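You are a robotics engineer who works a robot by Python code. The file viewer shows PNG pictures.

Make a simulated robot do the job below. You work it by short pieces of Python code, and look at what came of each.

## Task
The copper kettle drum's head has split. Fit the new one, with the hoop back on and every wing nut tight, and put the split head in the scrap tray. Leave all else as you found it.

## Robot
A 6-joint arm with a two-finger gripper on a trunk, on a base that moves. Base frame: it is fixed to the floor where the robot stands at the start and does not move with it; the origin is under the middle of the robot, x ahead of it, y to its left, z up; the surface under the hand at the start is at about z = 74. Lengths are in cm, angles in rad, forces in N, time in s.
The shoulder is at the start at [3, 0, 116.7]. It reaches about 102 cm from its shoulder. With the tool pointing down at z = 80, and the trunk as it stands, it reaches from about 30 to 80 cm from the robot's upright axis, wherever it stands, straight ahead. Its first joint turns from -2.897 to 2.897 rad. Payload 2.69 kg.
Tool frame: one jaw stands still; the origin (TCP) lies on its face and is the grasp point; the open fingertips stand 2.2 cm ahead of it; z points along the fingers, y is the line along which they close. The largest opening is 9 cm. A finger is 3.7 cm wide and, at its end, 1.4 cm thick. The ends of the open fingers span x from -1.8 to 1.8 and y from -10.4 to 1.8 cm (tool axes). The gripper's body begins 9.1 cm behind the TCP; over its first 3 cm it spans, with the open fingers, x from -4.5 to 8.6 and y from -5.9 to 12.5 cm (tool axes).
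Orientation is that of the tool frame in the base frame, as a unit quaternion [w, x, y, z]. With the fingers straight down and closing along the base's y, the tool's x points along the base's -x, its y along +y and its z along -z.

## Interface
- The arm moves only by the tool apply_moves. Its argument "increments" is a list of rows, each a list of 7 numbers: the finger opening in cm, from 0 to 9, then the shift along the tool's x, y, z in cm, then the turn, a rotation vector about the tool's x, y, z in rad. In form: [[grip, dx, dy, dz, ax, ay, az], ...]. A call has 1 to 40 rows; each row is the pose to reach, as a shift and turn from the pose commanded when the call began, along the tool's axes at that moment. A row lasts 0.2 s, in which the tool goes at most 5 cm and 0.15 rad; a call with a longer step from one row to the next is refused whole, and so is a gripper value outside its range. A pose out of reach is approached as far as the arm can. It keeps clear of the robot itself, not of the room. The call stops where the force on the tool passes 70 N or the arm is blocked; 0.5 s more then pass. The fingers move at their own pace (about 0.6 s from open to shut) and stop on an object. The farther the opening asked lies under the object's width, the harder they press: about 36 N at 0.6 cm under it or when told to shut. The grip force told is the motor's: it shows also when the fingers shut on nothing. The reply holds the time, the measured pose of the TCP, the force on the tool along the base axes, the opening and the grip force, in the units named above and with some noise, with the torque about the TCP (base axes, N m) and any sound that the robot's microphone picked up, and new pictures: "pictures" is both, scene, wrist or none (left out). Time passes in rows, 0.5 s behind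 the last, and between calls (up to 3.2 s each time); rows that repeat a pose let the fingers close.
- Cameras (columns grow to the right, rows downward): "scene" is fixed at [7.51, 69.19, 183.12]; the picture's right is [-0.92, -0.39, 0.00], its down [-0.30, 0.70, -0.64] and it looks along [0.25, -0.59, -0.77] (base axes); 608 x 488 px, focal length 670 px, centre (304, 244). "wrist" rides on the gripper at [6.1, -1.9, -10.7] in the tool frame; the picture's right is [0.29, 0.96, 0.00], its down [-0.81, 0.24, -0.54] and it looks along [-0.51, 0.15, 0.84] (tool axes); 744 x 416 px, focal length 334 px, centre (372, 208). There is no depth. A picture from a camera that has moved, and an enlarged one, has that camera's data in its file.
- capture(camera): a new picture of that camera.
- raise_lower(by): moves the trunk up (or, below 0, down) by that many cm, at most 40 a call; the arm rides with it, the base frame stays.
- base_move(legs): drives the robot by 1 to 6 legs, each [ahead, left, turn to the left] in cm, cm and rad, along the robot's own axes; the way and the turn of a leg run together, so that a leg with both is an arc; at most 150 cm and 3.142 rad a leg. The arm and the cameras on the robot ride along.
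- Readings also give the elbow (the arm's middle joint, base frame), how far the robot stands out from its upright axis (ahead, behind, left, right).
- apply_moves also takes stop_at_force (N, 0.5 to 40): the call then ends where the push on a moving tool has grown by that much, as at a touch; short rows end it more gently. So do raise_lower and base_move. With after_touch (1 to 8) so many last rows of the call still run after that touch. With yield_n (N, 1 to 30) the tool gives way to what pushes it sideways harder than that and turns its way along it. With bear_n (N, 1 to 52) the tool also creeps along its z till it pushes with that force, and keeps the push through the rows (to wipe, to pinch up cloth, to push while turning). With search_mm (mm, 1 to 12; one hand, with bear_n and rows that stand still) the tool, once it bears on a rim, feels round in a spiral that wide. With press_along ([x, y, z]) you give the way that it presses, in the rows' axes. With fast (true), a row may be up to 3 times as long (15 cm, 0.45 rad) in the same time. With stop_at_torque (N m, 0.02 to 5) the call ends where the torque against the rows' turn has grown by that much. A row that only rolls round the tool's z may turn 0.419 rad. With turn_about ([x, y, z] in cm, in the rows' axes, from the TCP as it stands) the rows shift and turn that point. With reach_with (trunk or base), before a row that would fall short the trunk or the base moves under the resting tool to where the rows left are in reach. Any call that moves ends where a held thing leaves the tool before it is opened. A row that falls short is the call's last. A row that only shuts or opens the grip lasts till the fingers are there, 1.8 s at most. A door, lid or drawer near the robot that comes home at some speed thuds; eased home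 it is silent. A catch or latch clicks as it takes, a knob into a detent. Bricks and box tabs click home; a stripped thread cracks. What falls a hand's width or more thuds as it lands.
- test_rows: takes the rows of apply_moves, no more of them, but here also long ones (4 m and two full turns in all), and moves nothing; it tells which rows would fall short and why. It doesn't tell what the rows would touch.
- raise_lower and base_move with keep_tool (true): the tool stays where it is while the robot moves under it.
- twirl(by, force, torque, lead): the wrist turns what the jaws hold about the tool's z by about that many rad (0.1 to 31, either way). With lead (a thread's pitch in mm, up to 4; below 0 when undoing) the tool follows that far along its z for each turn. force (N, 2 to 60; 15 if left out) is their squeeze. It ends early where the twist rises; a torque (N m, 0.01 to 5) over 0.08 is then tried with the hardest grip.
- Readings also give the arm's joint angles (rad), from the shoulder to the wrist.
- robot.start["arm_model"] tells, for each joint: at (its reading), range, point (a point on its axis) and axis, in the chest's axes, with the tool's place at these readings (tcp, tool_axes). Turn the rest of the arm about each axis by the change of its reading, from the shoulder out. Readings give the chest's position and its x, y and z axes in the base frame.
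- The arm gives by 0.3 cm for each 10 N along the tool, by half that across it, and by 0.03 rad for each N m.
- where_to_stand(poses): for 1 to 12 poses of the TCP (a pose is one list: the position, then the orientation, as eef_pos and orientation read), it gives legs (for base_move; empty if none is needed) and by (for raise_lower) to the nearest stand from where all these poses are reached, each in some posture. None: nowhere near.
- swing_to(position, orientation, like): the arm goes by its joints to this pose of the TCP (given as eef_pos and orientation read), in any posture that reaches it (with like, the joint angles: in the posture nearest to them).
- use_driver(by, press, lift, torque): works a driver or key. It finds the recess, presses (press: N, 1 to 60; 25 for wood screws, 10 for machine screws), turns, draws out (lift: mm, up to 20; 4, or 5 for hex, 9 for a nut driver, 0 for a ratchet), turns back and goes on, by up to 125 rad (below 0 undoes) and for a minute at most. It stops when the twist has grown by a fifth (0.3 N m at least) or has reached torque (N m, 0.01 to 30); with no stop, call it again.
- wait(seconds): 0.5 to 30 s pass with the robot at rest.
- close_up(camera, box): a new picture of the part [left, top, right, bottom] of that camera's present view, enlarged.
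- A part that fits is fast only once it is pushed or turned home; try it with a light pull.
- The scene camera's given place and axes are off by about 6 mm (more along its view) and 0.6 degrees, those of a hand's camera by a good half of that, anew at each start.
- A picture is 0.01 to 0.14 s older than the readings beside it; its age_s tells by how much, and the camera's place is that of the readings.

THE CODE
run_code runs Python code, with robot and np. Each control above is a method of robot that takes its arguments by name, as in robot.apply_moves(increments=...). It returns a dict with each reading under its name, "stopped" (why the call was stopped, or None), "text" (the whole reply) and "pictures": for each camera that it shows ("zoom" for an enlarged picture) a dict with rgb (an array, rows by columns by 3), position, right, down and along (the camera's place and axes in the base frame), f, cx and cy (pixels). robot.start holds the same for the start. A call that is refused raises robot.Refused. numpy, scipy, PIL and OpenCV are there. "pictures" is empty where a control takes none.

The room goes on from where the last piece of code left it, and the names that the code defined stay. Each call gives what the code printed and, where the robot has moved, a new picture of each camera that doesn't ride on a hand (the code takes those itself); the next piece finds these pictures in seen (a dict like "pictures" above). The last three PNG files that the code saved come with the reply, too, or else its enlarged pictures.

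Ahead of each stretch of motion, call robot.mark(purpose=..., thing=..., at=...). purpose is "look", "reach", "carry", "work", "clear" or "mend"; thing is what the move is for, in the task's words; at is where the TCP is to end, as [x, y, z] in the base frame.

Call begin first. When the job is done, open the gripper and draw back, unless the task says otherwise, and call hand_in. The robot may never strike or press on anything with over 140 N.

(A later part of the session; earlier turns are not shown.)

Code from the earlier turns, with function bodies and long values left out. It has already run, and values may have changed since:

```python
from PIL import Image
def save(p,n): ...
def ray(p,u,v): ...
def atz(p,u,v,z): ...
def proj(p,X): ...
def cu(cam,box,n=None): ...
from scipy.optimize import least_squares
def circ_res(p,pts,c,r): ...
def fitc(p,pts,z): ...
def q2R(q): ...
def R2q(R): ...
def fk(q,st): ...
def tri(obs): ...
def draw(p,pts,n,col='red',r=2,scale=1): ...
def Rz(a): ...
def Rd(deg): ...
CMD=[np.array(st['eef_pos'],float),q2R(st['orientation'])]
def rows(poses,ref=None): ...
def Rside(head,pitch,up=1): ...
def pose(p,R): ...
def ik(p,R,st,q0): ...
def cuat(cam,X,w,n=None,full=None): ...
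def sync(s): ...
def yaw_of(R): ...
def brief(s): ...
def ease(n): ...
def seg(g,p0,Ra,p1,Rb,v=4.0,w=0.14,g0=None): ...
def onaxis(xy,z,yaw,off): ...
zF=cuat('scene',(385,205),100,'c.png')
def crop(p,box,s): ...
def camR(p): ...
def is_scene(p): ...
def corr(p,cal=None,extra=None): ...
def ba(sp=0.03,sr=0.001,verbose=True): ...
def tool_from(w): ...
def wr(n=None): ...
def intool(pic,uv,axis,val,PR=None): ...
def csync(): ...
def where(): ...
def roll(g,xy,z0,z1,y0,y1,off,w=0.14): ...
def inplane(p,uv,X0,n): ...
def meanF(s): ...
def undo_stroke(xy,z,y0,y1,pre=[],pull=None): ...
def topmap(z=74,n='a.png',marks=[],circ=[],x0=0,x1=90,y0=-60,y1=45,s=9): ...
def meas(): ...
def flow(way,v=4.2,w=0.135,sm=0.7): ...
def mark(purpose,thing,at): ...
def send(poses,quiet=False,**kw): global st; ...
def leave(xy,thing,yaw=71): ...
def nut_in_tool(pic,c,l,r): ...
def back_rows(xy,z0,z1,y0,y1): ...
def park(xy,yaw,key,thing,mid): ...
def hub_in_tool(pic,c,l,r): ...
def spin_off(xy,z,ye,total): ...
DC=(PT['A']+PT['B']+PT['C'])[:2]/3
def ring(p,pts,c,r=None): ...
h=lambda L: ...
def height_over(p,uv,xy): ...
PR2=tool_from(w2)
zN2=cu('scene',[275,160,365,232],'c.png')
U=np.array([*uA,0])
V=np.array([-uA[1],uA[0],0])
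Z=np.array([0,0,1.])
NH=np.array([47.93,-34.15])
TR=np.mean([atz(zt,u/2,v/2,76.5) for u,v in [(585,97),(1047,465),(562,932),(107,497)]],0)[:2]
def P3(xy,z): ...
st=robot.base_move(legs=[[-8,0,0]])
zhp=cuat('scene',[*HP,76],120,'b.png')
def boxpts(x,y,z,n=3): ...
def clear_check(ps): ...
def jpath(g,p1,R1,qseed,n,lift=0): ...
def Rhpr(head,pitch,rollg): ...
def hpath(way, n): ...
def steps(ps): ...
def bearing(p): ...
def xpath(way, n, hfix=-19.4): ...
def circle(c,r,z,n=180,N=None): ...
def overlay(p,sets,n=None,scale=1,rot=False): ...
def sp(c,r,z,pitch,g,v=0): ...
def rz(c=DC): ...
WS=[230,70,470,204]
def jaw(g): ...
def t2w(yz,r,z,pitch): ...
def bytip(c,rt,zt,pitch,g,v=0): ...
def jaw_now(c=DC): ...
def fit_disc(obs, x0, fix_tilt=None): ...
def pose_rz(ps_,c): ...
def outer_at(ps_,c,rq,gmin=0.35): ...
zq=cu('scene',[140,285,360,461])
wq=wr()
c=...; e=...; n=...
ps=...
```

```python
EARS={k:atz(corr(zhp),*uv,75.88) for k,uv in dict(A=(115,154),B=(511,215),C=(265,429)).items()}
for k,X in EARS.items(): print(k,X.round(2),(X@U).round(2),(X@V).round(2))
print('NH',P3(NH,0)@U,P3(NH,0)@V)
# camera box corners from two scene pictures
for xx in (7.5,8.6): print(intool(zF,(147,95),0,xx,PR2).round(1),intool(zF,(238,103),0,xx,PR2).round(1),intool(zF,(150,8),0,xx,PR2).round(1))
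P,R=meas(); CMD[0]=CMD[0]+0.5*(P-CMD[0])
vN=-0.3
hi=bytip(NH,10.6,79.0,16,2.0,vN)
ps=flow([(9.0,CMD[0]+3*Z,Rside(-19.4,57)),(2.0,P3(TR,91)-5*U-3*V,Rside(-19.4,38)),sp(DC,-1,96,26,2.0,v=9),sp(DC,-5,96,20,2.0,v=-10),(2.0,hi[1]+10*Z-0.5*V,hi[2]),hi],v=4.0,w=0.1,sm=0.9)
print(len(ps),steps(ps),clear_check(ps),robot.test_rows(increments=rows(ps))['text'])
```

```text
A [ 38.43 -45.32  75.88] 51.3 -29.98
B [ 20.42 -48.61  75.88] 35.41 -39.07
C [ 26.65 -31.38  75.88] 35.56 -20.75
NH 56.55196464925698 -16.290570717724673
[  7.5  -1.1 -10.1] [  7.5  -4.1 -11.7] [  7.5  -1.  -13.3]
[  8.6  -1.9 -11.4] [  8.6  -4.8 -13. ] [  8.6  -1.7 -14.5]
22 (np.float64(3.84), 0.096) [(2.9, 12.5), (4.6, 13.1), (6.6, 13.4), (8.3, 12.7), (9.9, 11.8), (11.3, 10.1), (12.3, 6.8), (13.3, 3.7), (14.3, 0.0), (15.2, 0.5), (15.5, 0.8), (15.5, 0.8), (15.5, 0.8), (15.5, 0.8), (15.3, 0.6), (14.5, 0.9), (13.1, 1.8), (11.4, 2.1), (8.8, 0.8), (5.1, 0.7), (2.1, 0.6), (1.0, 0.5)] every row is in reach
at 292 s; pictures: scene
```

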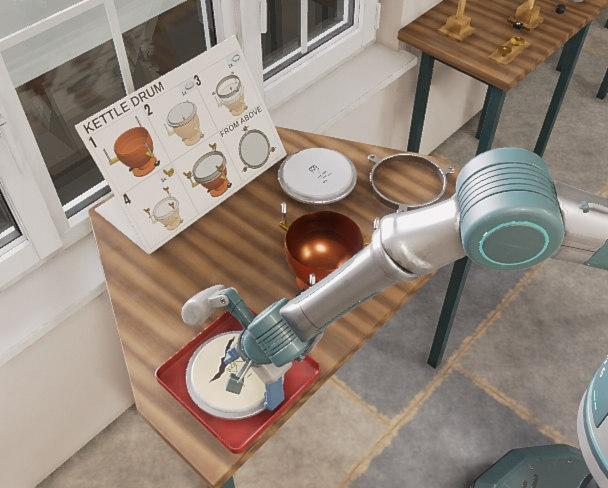

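```python
vN=-0.15
hi=bytip(NH,11.0,78.0,16,2.0,vN)
mark('reach','new head',bytip(NH,4.2,76,16,2.0,vN)[1])
ps=flow([(9.0,CMD[0]+3*Z,Rside(-19.4,57)),(2.0,P3(TR,93)-5*U-3*V,Rside(-19.4,38)),sp(DC,-1,98,26,2.0,v=11),sp(DC,-5,98,20,2.0,v=-11),(2.0,hi[1]+12*Z-0.8*V,hi[2]),hi],v=4.0,w=0.1,sm=0.9)
print(clear_check(ps)[5:])
send(ps); rz(NH); jaw_now(NH); print(st['joint angles'])
wn0=wr('a.png'); wn0z=cu('wrist',[200,0,520,179],'b.png'); cu('scene',[290,140,450,268],'c.png');
```

```text
[(13.6, 9.8), (14.7, 6.6), (15.9, 3.1), (16.9, 2.2), (17.5, 2.8), (17.5, 2.8), (17.5, 2.8), (17.5, 2.8), (17.5, 2.8), (17.2, 2.5), (15.9, 2.7), (14.0, 3.3), (11.6, 2.3), (8.3, 1.1), (4.3, 0.7), (1.2, 0.5), (-0.0, 0.4)]
t 297.8 p [36.87, -30.59, 80.69] yaw -109.7 z [ 0.903 -0.323 -0.285] F [-0.2, 0.0, -0.4] T [0.0, 0.0, -0.04] open 1.98 0.0 q7 1.593 stop None
    ["joints allow a turn about the tool's z of: [1.396, -4.538]"]
    CMD [ 36.89 -30.42  80.42] meas-CMD [-0.01 -0.22  0.25] [ 0.0021  0.0089 -0.0042]
meas r 11.59 v -0.36 z 80.67 pitch 16.5 | CMD r 11.65 z 80.42
tip [10.96 78.26] pad rear [15.08 78.45] outer [[11.47, 76.48], [14.94, 76.74], [18.14, 76.87], [20.53, 76.91]] fixed tip [[ 9.48 80.05]]
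[0.457, 1.302, 0.0, 1.651, -0.131, -1.101, 1.593]
at 298 s; pictures: scene, a.png, b.png, c.png
```

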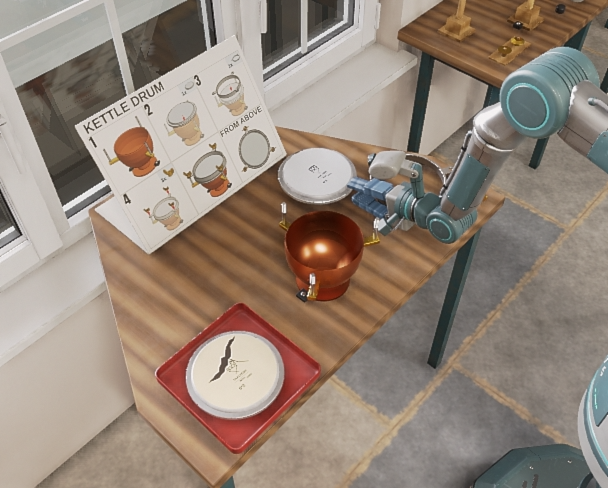

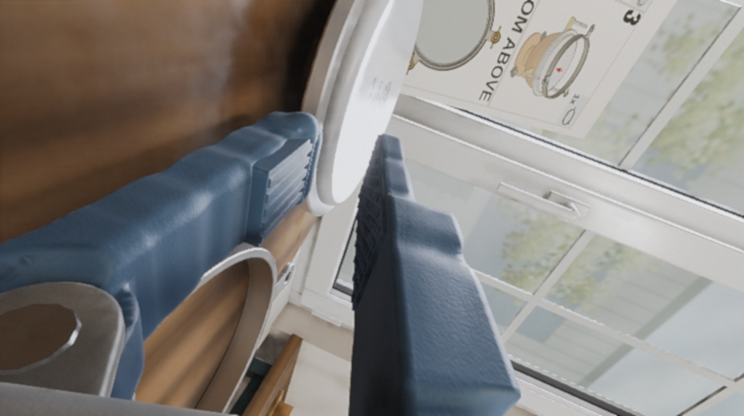

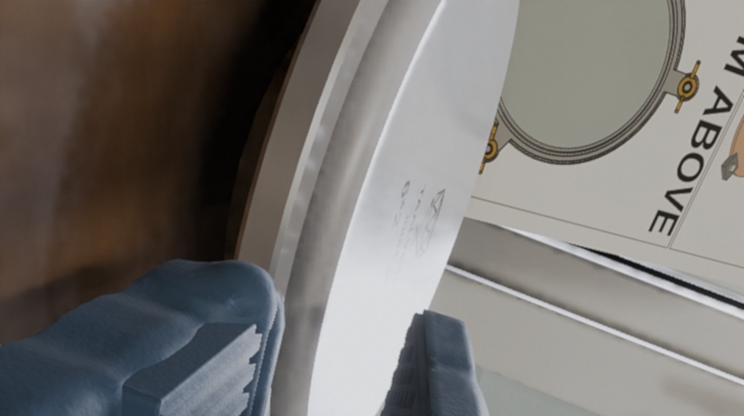

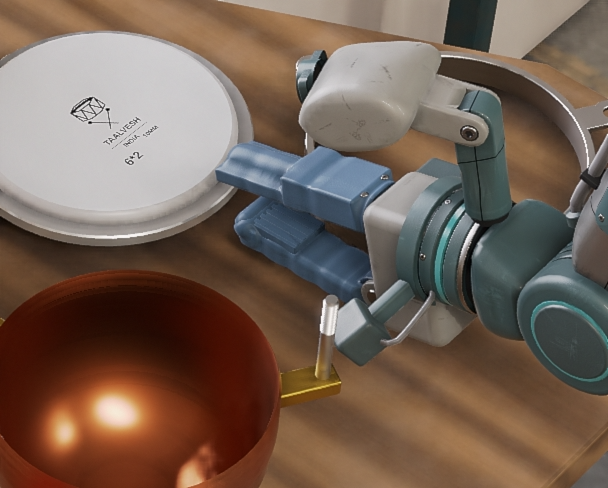

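```python
def bright(p,gm=0.5):
    q=dict(p); q['rgb']=(255*(p['rgb']/255.)**gm).astype(np.uint8); return q
vN=0.05
ps=[bytip(NH,10.6,zz,15.5,2.0,vN) for zz in (77.0,76.3,76.0,75.8,75.65,75.5,75.35,75.2,75.05)]
send(ps,stop_at_force=2.5); rz(NH); jaw_now(NH)
wn1=wr(); wn1z=cu('wrist',[200,0,520,179]); cu('scene',[290,140,450,268],'c.png')
sets=[(circle(NH,8.92,76.2),'lime'),(circle(NH,7.6,77.75),'cyan'),(circle(NH,5,74),'yellow')]
overlay(bright(wn1z),sets,'a.png',2); overlay(bright(wn1,.7),sets,'b.png',2);
```

```text
t 300.4 p [37.13, -30.36, 78.05] yaw -109.5 z [ 0.907 -0.322 -0.271] F [-1.2, 0.2, 1.2] T [0.0, -0.01, -0.02] open 1.97 0.1 q7 1.592 stop stopped in row 9: the force on the tool changed by as much as was asked; the commanded pose now lies on the row's line, as far along as the tool got
    ["joints allow a turn about the tool's z of: [1.396, -4.538]", "stopped in row 9: the force on the tool changed by as much as was asked; the commanded pose now lies on the row's line, as far along as the tool got"]
    CMD [ 37.31 -30.36  78.07] meas-CMD [-0.22  0.01  0.  ] [-0.0007  0.006  -0.0031]
meas r 11.49 v -0.02 z 78.07 pitch 15.8 | CMD r 11.27 z 78.07
tip [10.83 75.68] pad rear [14.95 75.82] outer [[11.32, 73.89], [14.79, 74.11], [17.99, 74.19], [20.38, 74.2]] fixed tip [[ 9.37 77.47]]
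at 300 s; pictures: scene, c.png, a.png, b.png
```

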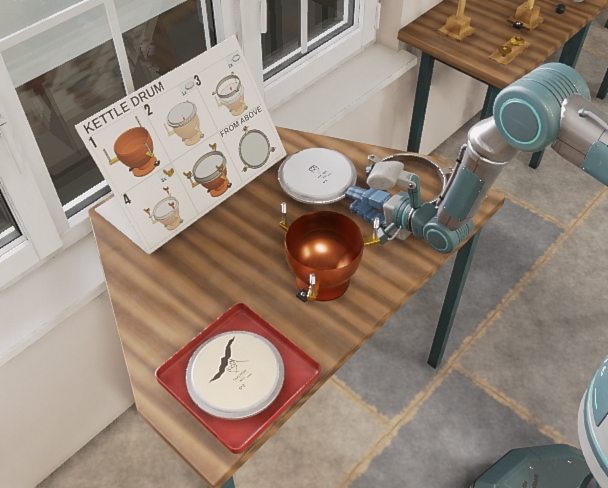

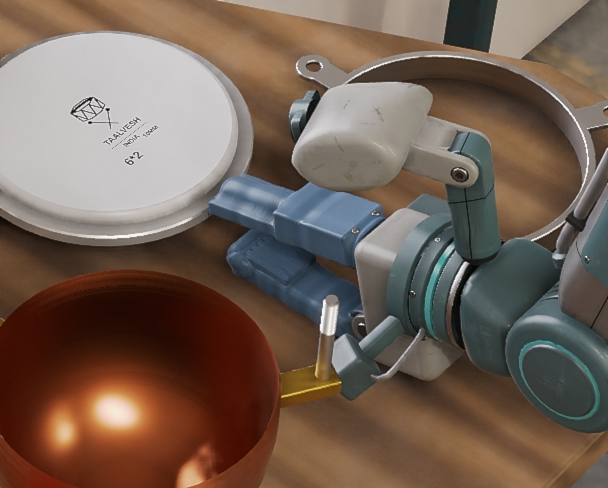

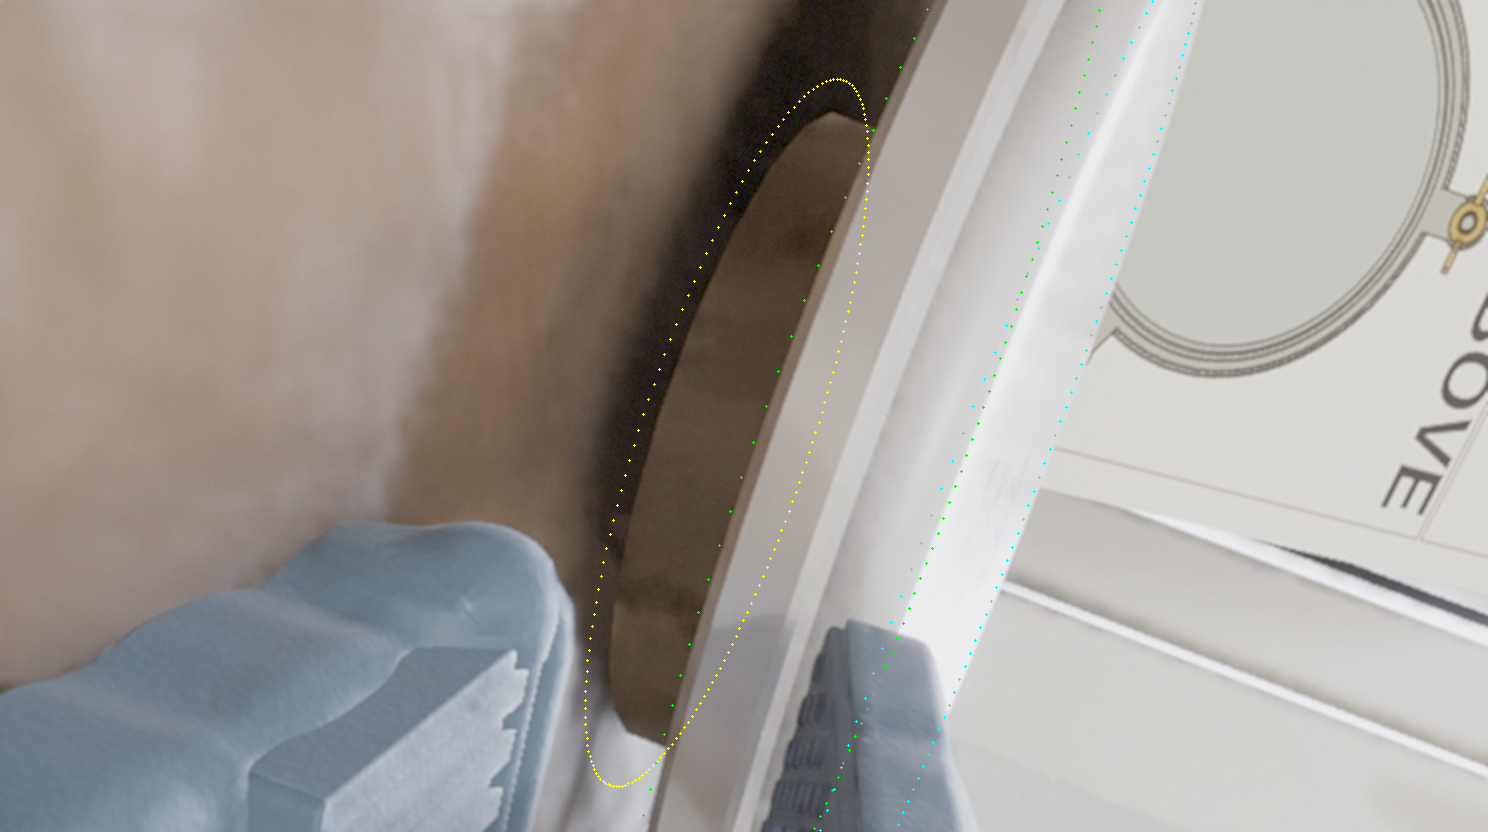

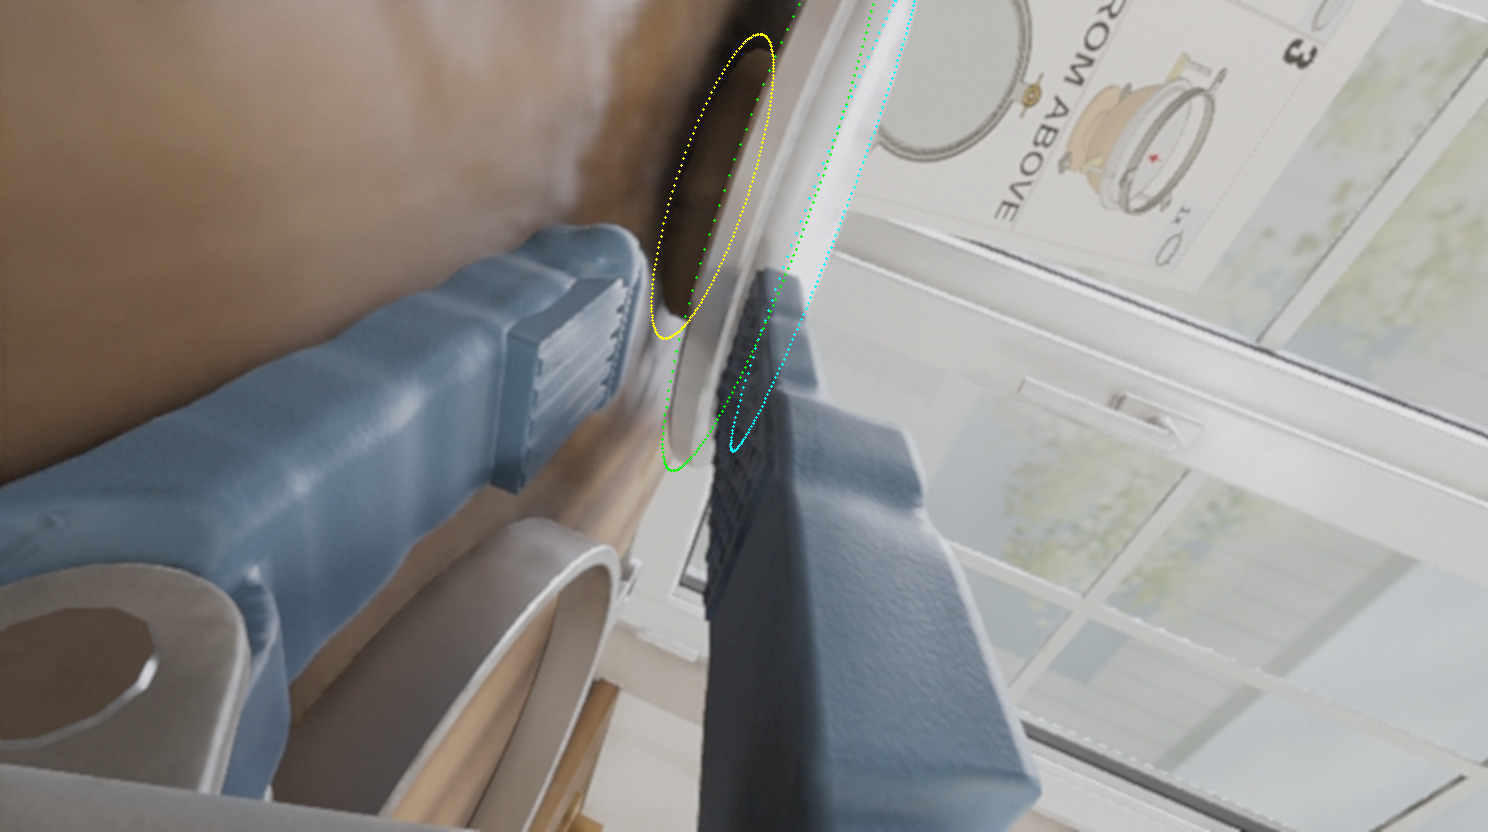

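```python
print(fitc(corr(wn1z),[(u/2,v/2) for u,v in [(833,112),(770,165),(700,305),(650,440),(615,600),(612,700),(628,731)]],74.05))
vN=0.05
ps=[bytip(NH,10.3,76.05,13.5,2.6,vN),bytip(NH,9.7,75.95,12,2.6,vN)]
send(ps,quiet=True)
ps=[bytip(NH,r,75.92,12,2.6,vN) for r in (8.9,7.9,6.9,6.1,5.5,5.15)]
send(ps,stop_at_force=3); rz(NH); jaw_now(NH)
wn2z=cu('wrist',[200,40,520,219]); save(bright(wn2z,.6),'a.png'); zN3=cu('scene',[275,160,365,232]); Image.fromarray(np.hstack([zN2['rgb'],zN3['rgb']])).save('b.png')
```

```text
(array([ 47.84, -33.82,   4.35]), np.float64(0.05))
t 303.4 p [42.16, -32.09, 78.78] yaw -109.6 z [ 0.921 -0.329 -0.21 ] F [0.3, -0.4, -0.7] T [0.01, -0.02, -0.02] open 2.55 0.1 q7 1.607 stop None
    ["joints allow a turn about the tool's z of: [1.396, -4.538]"]
    CMD [ 42.29 -32.11  78.91] meas-CMD [-0.12 -0.01 -0.13] [-0.0013  0.0034 -0.0045]
meas r 6.11 v -0.00 z 78.78 pitch 12.2 | CMD r 5.99 z 78.91
tip [ 5.27 75.83] pad rear [ 9.39 75.96] outer [[5.76, 74.05], [9.23, 74.25], [12.43, 74.33], [14.82, 74.33]] fixed tip [[ 3.96 78.31]]
at 303 s; pictures: scene, a.png, b.png
```

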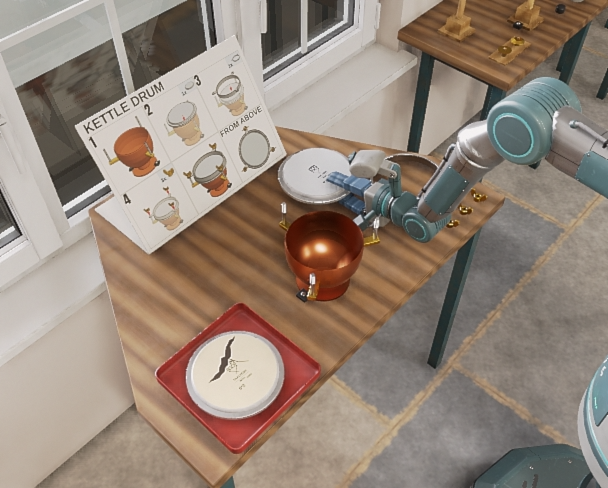

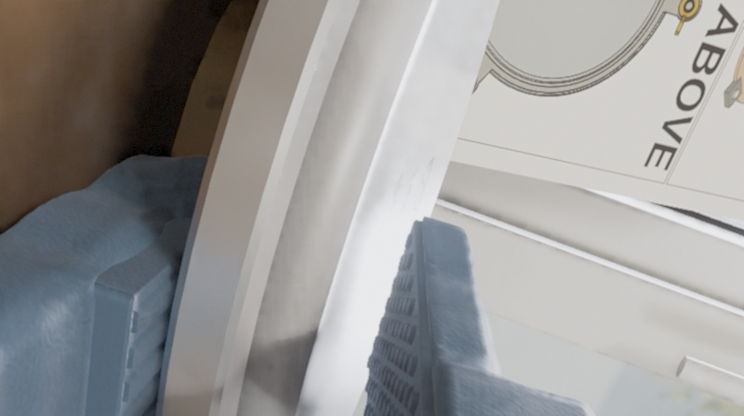

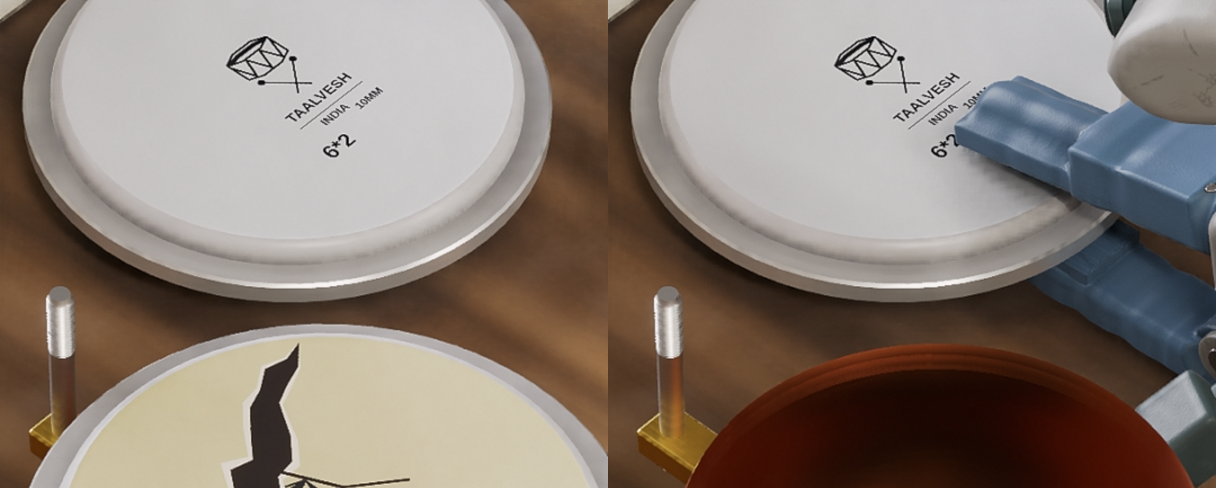

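```python
send([sp(NH,5.9,79.15,12,2.1,vN),sp(NH,5.75,79.55,11.5,1.65,vN),sp(NH,5.6,79.9,11,1.25,vN),sp(NH,5.55,80.05,11,1.25,vN),sp(NH,5.55,80.05,11,0,vN),sp(NH,5.55,80.05,11,0,vN)]); jaw_now(NH)
i1=cu('wrist',WS)['rgb']; j1=cu('scene',[272,135,382,223])['rgb']
if 0.2<st['opening']<0.9:
    mark('carry','new head',P3(DC,90)-6*U)
    send([sp(NH,5.5,81,10,0,vN),sp(NH,5.5,83,8,0,vN-.1),sp(NH,5.5,84,7,0,vN-.2)],stop_at_force=8)
we1=cu('wrist',WS); ze1=cu('scene',[272,115,392,211]); we1f=wr('c.png')
Image.fromarray(np.vstack([i1,we1['rgb']])).save('a.png'); Image.fromarray(np.hstack([j1,ze1['rgb']])).save('b.png')
```

```text
t 305.4 p [42.62, -32.37, 80.0] yaw -109.7 z [ 0.924 -0.333 -0.187] F [0.0, 0.3, 2.3] T [-0.09, -0.23, 0.04] open 0.61 36.0 q7 1.602 stop None
    ['mean force: [0.47, -0.39, 2.67]', "joints allow a turn about the tool's z of: [1.396, -4.538]"]
    CMD [ 42.71 -32.26  80.05] meas-CMD [-0.12 -0.08 -0.07] [-0.0078 -0.0016 -0.0052]
tip [ 5.01 79.09] pad rear [ 9.05 78.25] outer [[5.07, 77.24], [8.5, 76.63], [11.63, 75.96], [13.95, 75.4]] fixed tip [[ 3.47 79.57]]
t 307.4 p [42.64, -32.49, 83.73] yaw -109.6 z [ 0.934 -0.333 -0.131] F [0.1, -1.0, -1.3] T [0.01, -0.01, 0.01] open 0.56 34.2 q7 1.607 stop None
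    ["joints allow a turn about the tool's z of: [1.396, -4.538]"]
    CMD [ 42.69 -32.46  84.  ] meas-CMD [-0.08 -0.05 -0.28] [ 0.0005  0.0101 -0.0041]
at 307 s; pictures: scene, c.png, a.png, b.png
```

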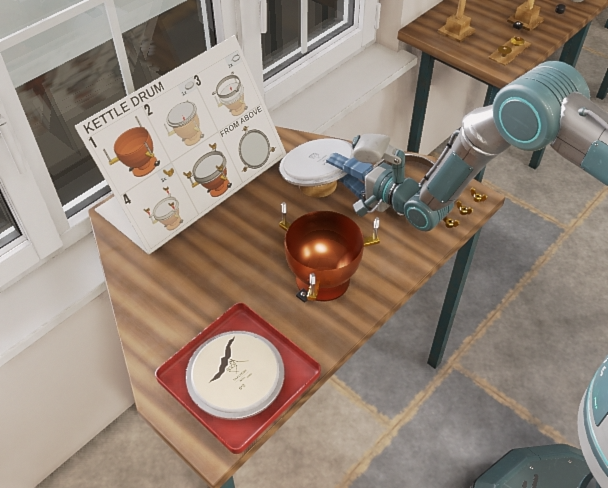

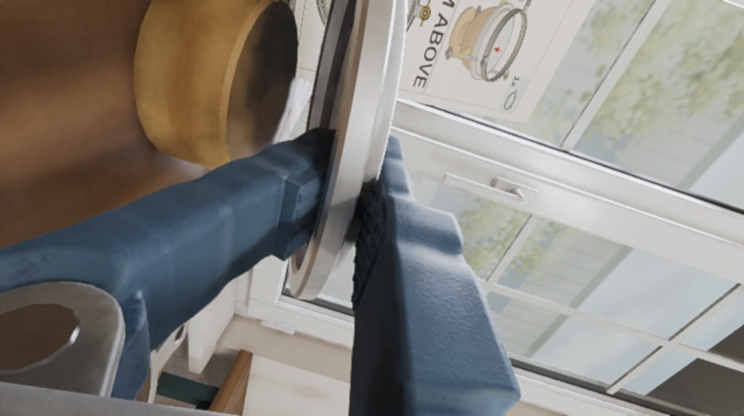

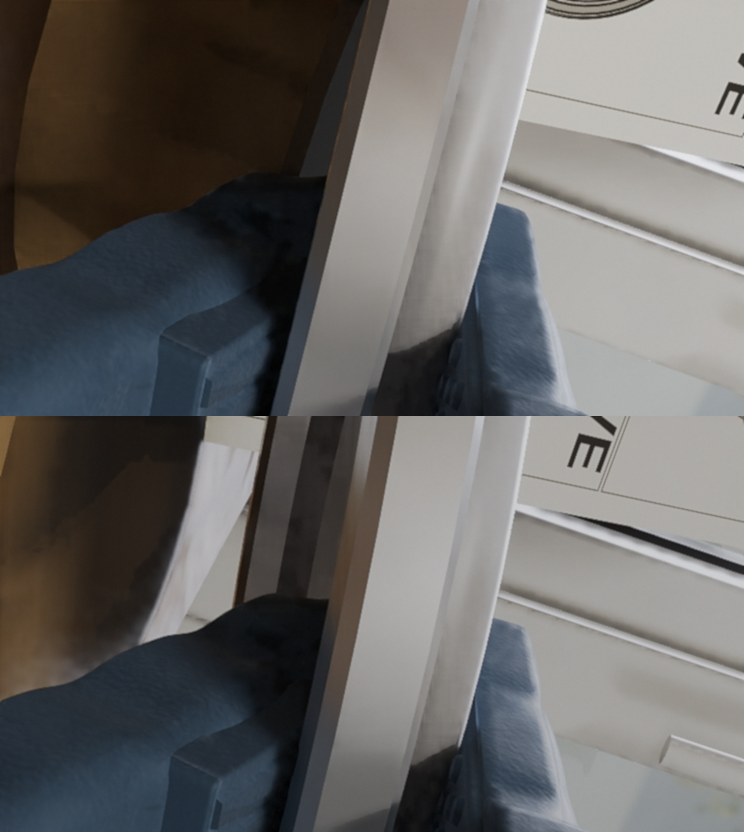

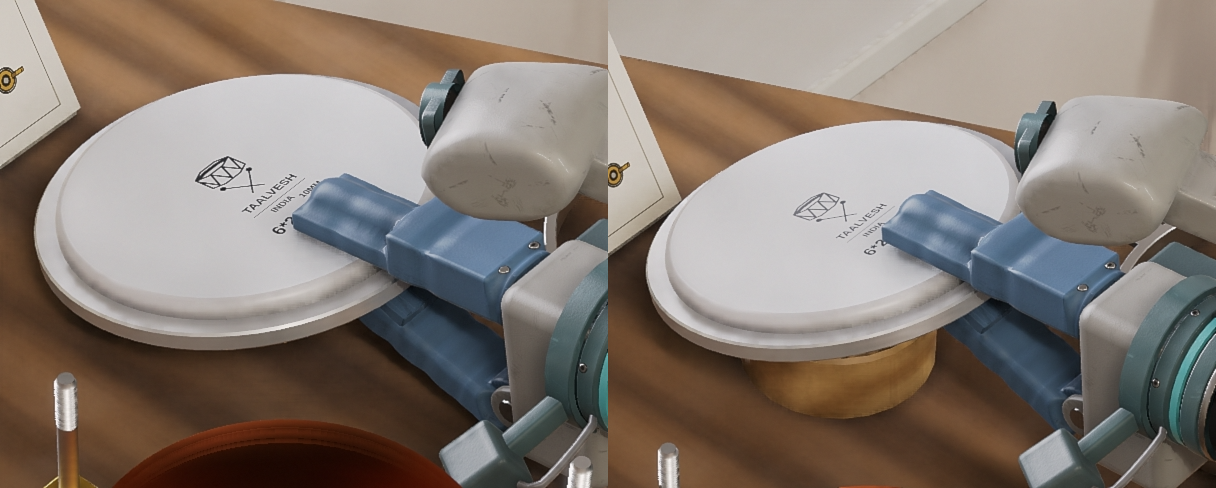

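```python
P,R=meas(); Pc,Rc=tool_from(we1)
obsw=[(we1,[(529,0),(512,120),(487,230),(462,325)],7.65,0),(we1,[(393,0),(355,160),(308,416),(258,0),(234,185)],8.9,-1.55)]
obss=[(ze1,[(38,258),(60,208),(130,157)],8.92,-0.95),(ze1,[(70,325),(130,354),(200,361),(290,343)],8.92,-1.55),(ze1,[(250,123),(308,122)],7.65,0)]
c,n,e=fit_disc(obsw+obss,[*NH,82.5,.2,0]); print(c,np.degrees(np.arcsin([n@U,n@V])),e)
print('cam frame',Rc.T@(c-Pc)-[0,0,.22],Rc.T@n,'meas',R.T@(c+.22*Z-P))
print('inner r',[np.linalg.norm(inplane(we1,uv,c-1.55*n,n)-(c-1.55*n)).round(2) for uv in [(376,0),(338,160),(285,416),(268,0),(245,180)]])
def disc_sets(c,n):
    a=np.cross(n,V);a/=np.linalg.norm(a);b=np.cross(n,a);t=np.linspace(0,2*np.pi,150)[:,None]
    return [(c+dz*n+r*(a*np.cos(t)+b*np.sin(t)),col) for r,dz,col in ((7.6,0,'cyan'),(8.92,-.92,'lime'),(8.92,-1.55,'red'))]
overlay(ze1,disc_sets(c,n),'a.png',2); overlay(we1f,disc_sets(c,n),'b.png',2)
c2,n2,e=fit_disc(obsw,[*c,n@U,n@V]); print('wrist only',Rc.T@(c2-Pc)-[0,0,.22],Rc.T@n2,e)
```

```text
[ 44.33936279 -33.27961792  83.20395419] [ 6.9616675  -3.23774949] 5.834903313956952
cam frame [-0.10850799 -0.24529093  1.73387293] [-0.05930428  0.99818819 -0.01016522] meas [-0.14093058 -0.04308332  1.90741041]
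inner r [np.float64(44.7), np.float64(6.36), np.float64(11.99), np.float64(14.57), np.float64(14.83)]
wrist only [-2.45547808 -3.71561247 -5.38101073] [-0.41713751  0.90860585  0.02077733] 0.8743940522500502
at 307 s; pictures: a.png, b.png
```

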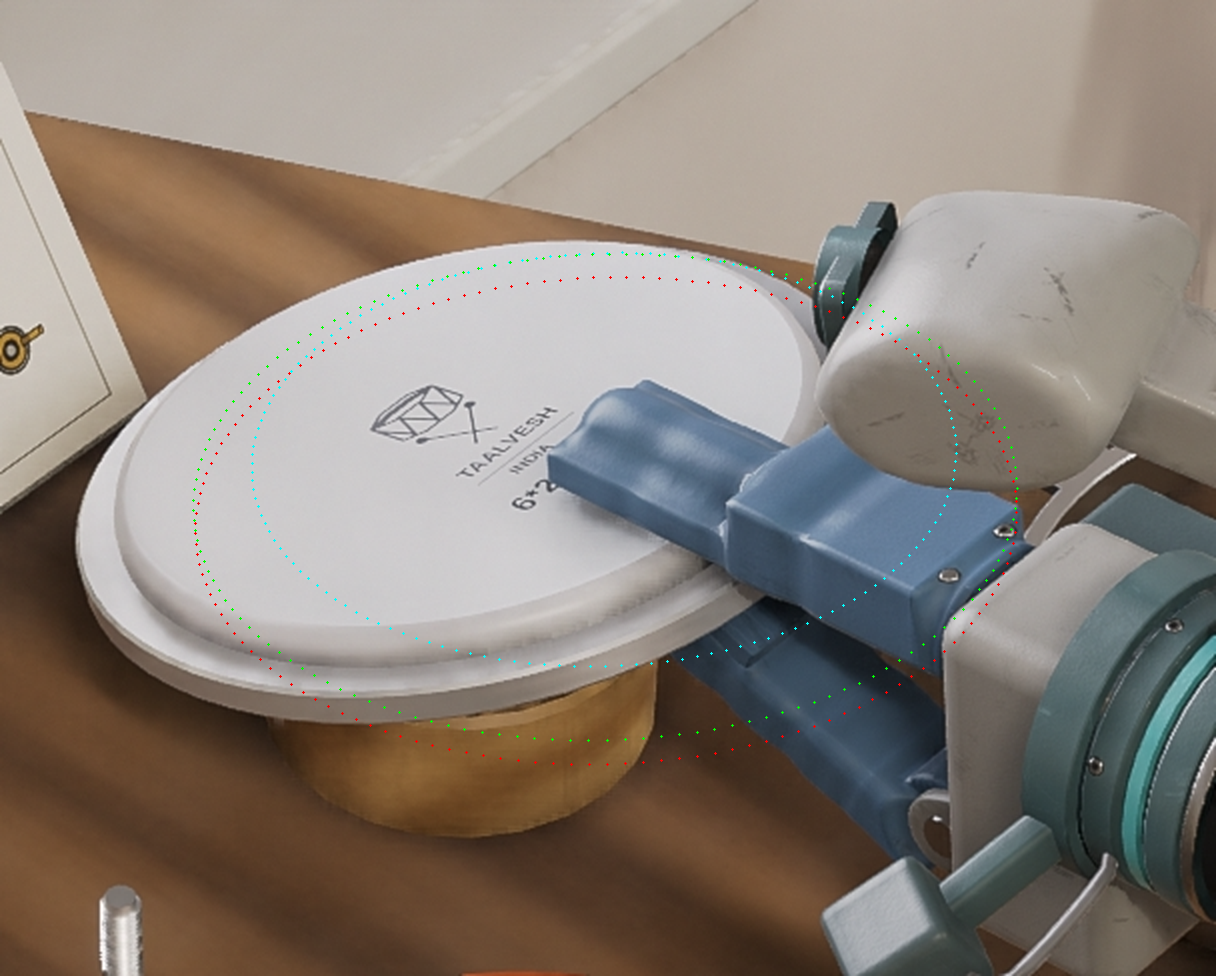

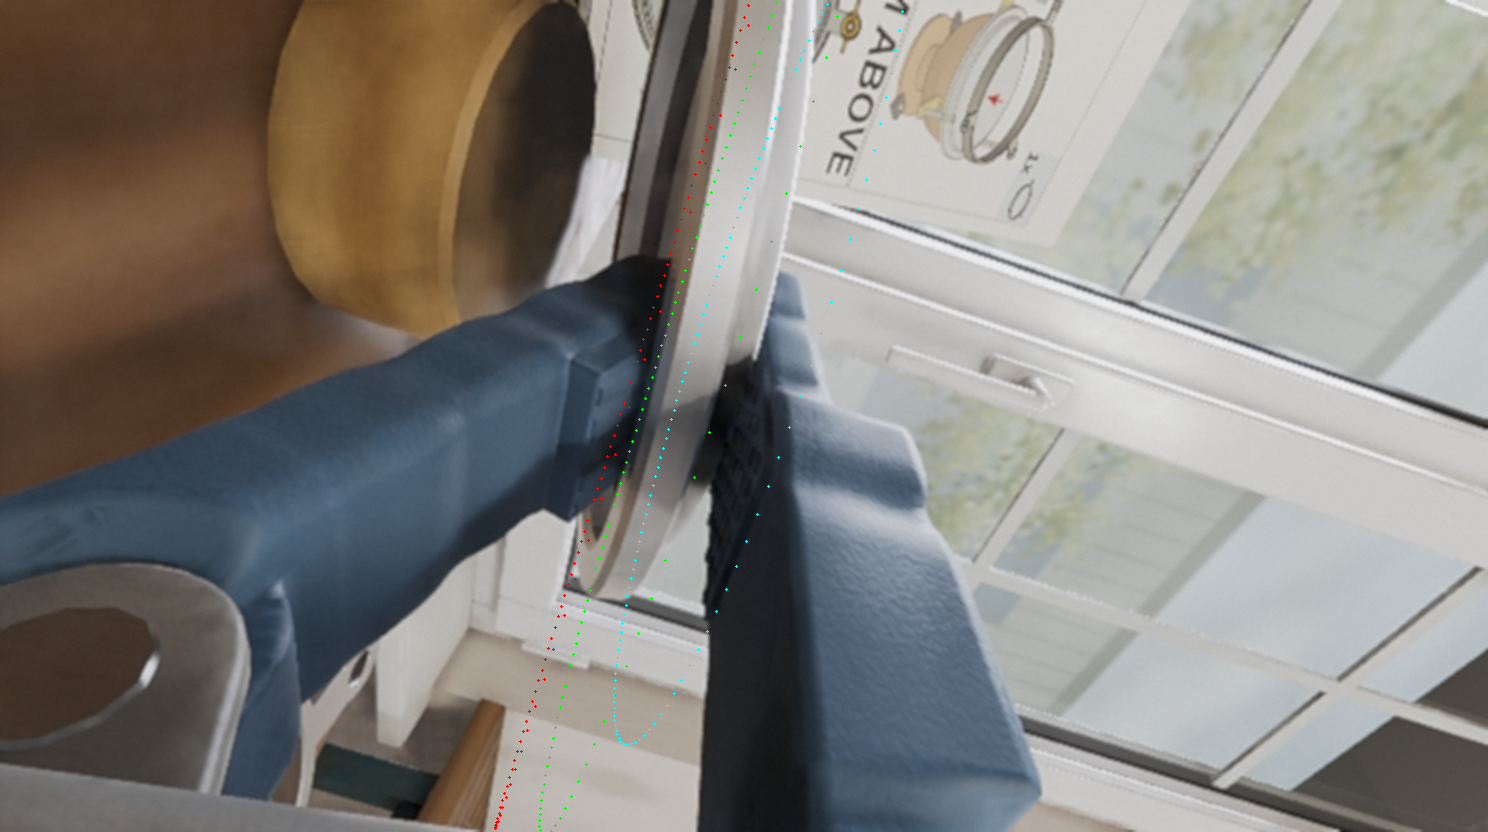

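```python
TT=np.linspace(0,2*np.pi,1441)[:,None]
def fit_disc2(obs,x0,extra=None):
    def nrm(x): n=Z+x[3]*U+x[4]*V; return n/np.linalg.norm(n)
    ob=[(corr(p),np.array(pts,float),r,dz) for p,pts,r,dz in obs]
    def f(x):
        n=nrm(x); a=np.cross(n,V);a/=np.linalg.norm(a);b=np.cross(n,a); out=[]
        for p,pts,r,dz in ob:
            X=x[:3]+dz*n+r*(a*np.cos(TT)+b*np.sin(TT)); uv=proj(p,X)
            for q in pts:
                i=min(np.argmin(((uv-q)**2).sum(1)),len(uv)-2); t=uv[i+1]-uv[i]; t/=np.linalg.norm(t); d=q-uv[i]
                out.append((d[0]*t[1]-d[1]*t[0])/p['f']*np.linalg.norm(X[i]-p['position']))
        if extra: out+=extra(x,n)
        return np.array(out)
    s=least_squares(f,x0,diff_step=None); return s.x[:3],nrm(s.x),np.abs(s.fun).max()
c,n,e=fit_disc2(obsw+obss+[(we1f,[(296,297)],8.92,-1.5)],[*NH,82.0,.24,0]); print(c,np.degrees(np.arcsin([n@U,n@V])),e)
HC=Rc.T@(c-Pc)-[0,0,.22]; HN=Rc.T@n
print('cam frame',HC,HN,'meas',R.T@(c+.22*Z-P))
overlay(ze1,disc_sets(c,n),'a.png',2); overlay(we1f,disc_sets(c,n),'b.png',2)
c2,n2,e=fit_disc2(obsw+[(we1f,[(296,297)],8.92,-1.5)],[*c,n@U,n@V]); print('wrist only',Rc.T@(c2-Pc)-[0,0,.22],Rc.T@n2,e)
```

```text
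[ 48.15533366 -34.41349265  81.68727853] [16.03438912 -0.4677722 ] 0.2530698073996458
cam frame [ 0.11250866 -1.22420639  5.87398003] [-0.01019235  0.98905404  0.14720127] meas [ 0.07786874 -1.02318003  6.04735581]
wrist only [ 0.57468678 -1.2595497   5.89583449] [0.02814077 0.98605459 0.16402573] 0.06592613493088866
at 307 s; pictures: a.png, b.png
```

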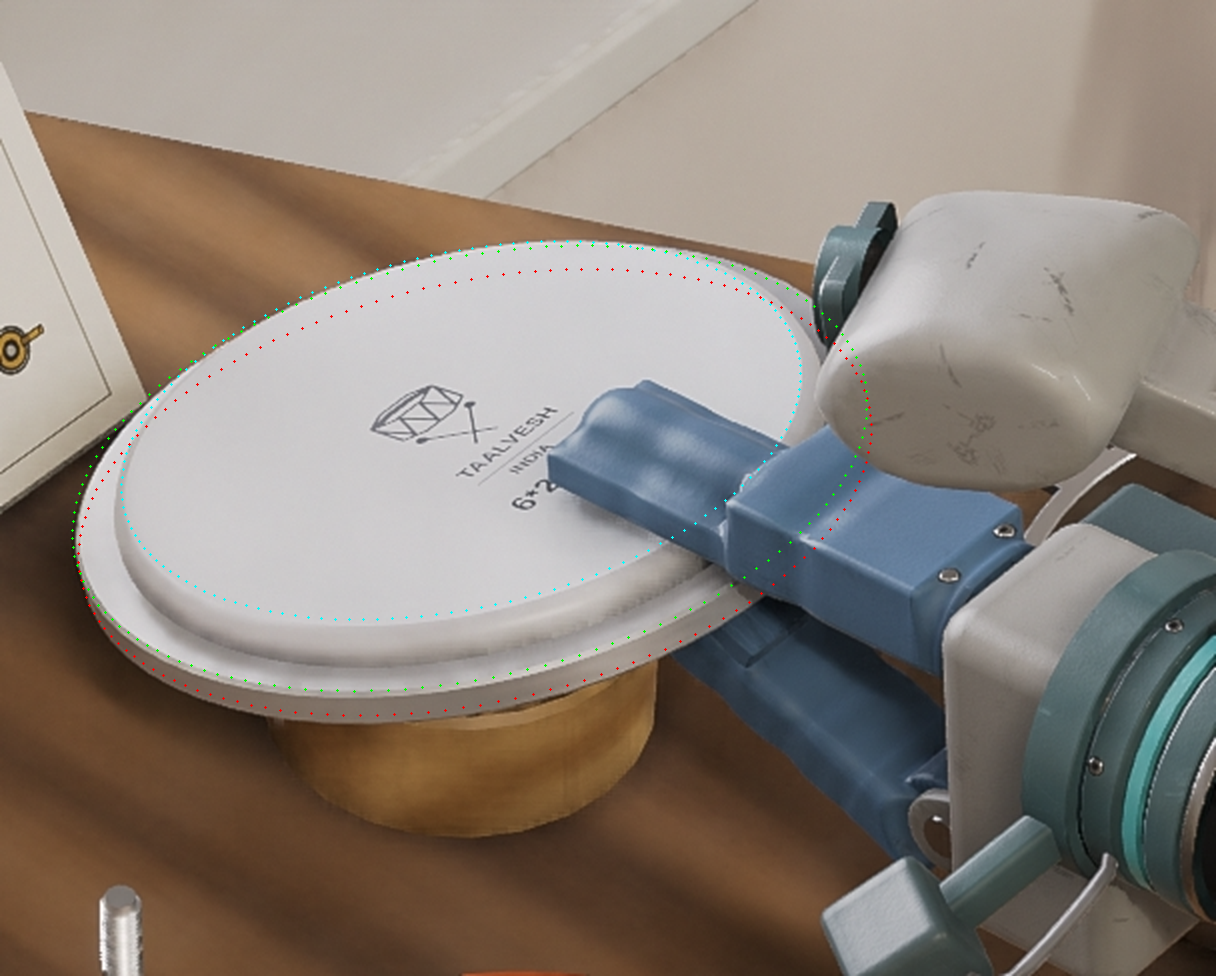

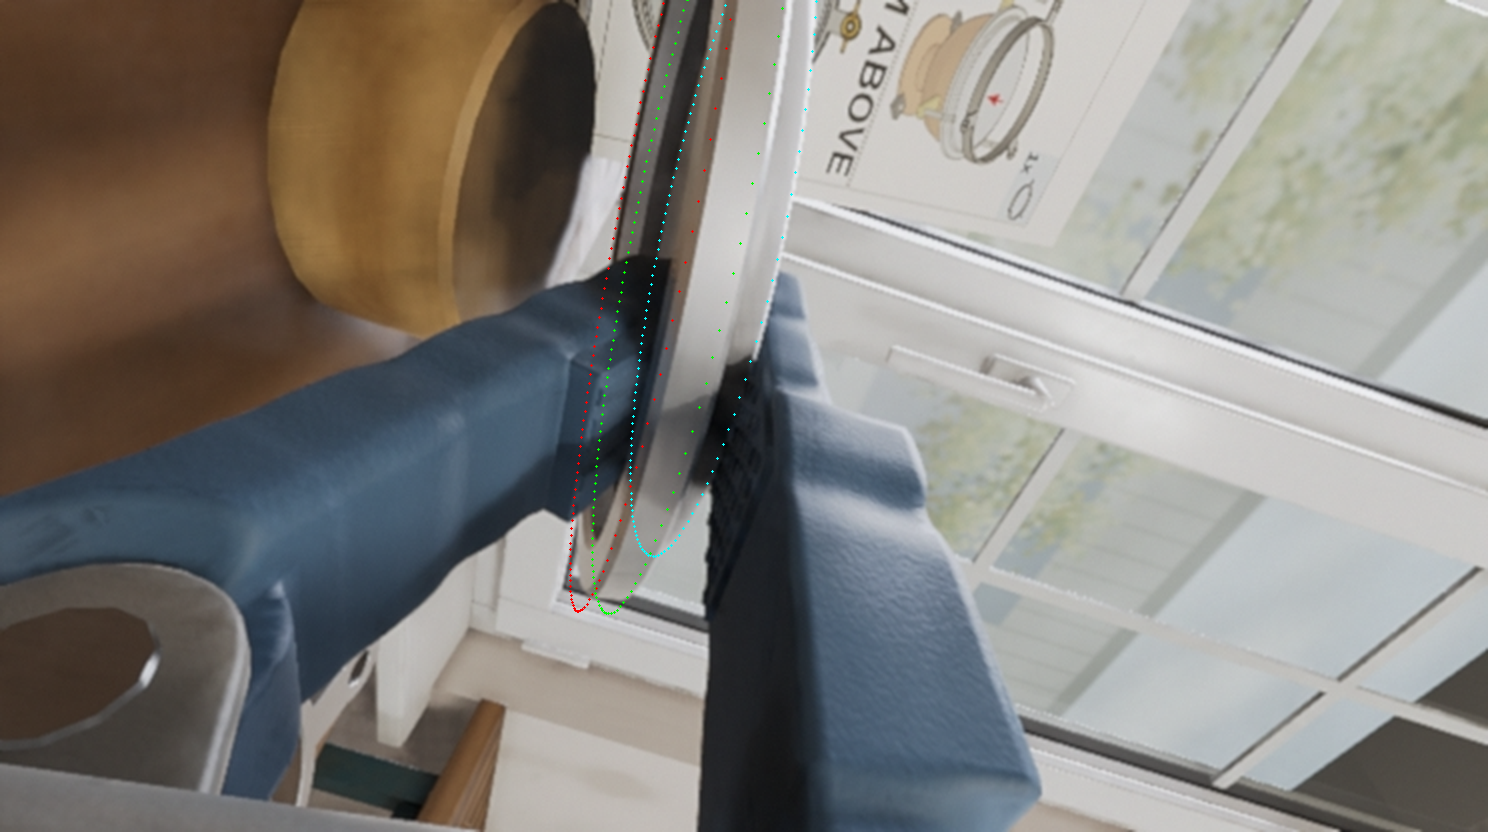

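```python
vD=-0.1
mark('carry','new head',sp(DC,4.5,90.5,8,0,vD)[1])
ps=flow([sp(NH,7.5,97,6,0,-0.3),sp(DC,4.5,97.5,7,0,vD),sp(DC,4.5,93.5,8,0,vD)],v=3.3,sm=1.0)
print(len(ps),clear_check(ps),robot.test_rows(increments=rows(ps))['text'])
send(ps); rz(); jaw_now()
P,R=meas(); c=P+R@HC-.22*Z; n=R@HN
zq=cu('scene',[258,170,398,282]); overlay(zq,disc_sets(c,n),'a.png',2); wq=wr('b.png'); cu('wrist',WS,'c.png');
```

```text
16 [(4.6, 0.3), (6.7, 0.4), (9.7, 0.4), (12.8, 1.6), (15.4, 4.0), (16.7, 4.1), (16.9, 3.2), (16.9, 3.0), (17.0, 2.3), (17.0, 2.3), (17.1, 2.4), (17.2, 2.5), (17.0, 2.3), (15.7, 1.0), (14.1, 0.0), (13.2, 0.0)] every row is in reach
t 311.7 p [31.75, -7.2, 93.39] yaw -109.3 z [ 0.934 -0.328 -0.141] F [0.1, -0.5, -0.2] T [0.03, 0.06, 0.0] open 0.56 34.6 q7 1.58 stop None
    ["joints allow a turn about the tool's z of: [1.396, -4.538]"]
    CMD [31.9  -7.44 93.5 ] meas-CMD [-0.15  0.2  -0.15] [-0.0012  0.001   0.0001]
meas r 4.71 v 0.03 z 93.35 pitch 8.0 | CMD r 4.50 z 93.50
tip [ 4.06 92.55] pad rear [ 8.05 91.5 ] outer [[4.02, 90.7], [7.41, 89.9], [10.5, 89.07], [12.79, 88.39]] fixed tip [[ 2.53 93.05]]
at 312 s; pictures: scene, a.png, b.png, c.png
```

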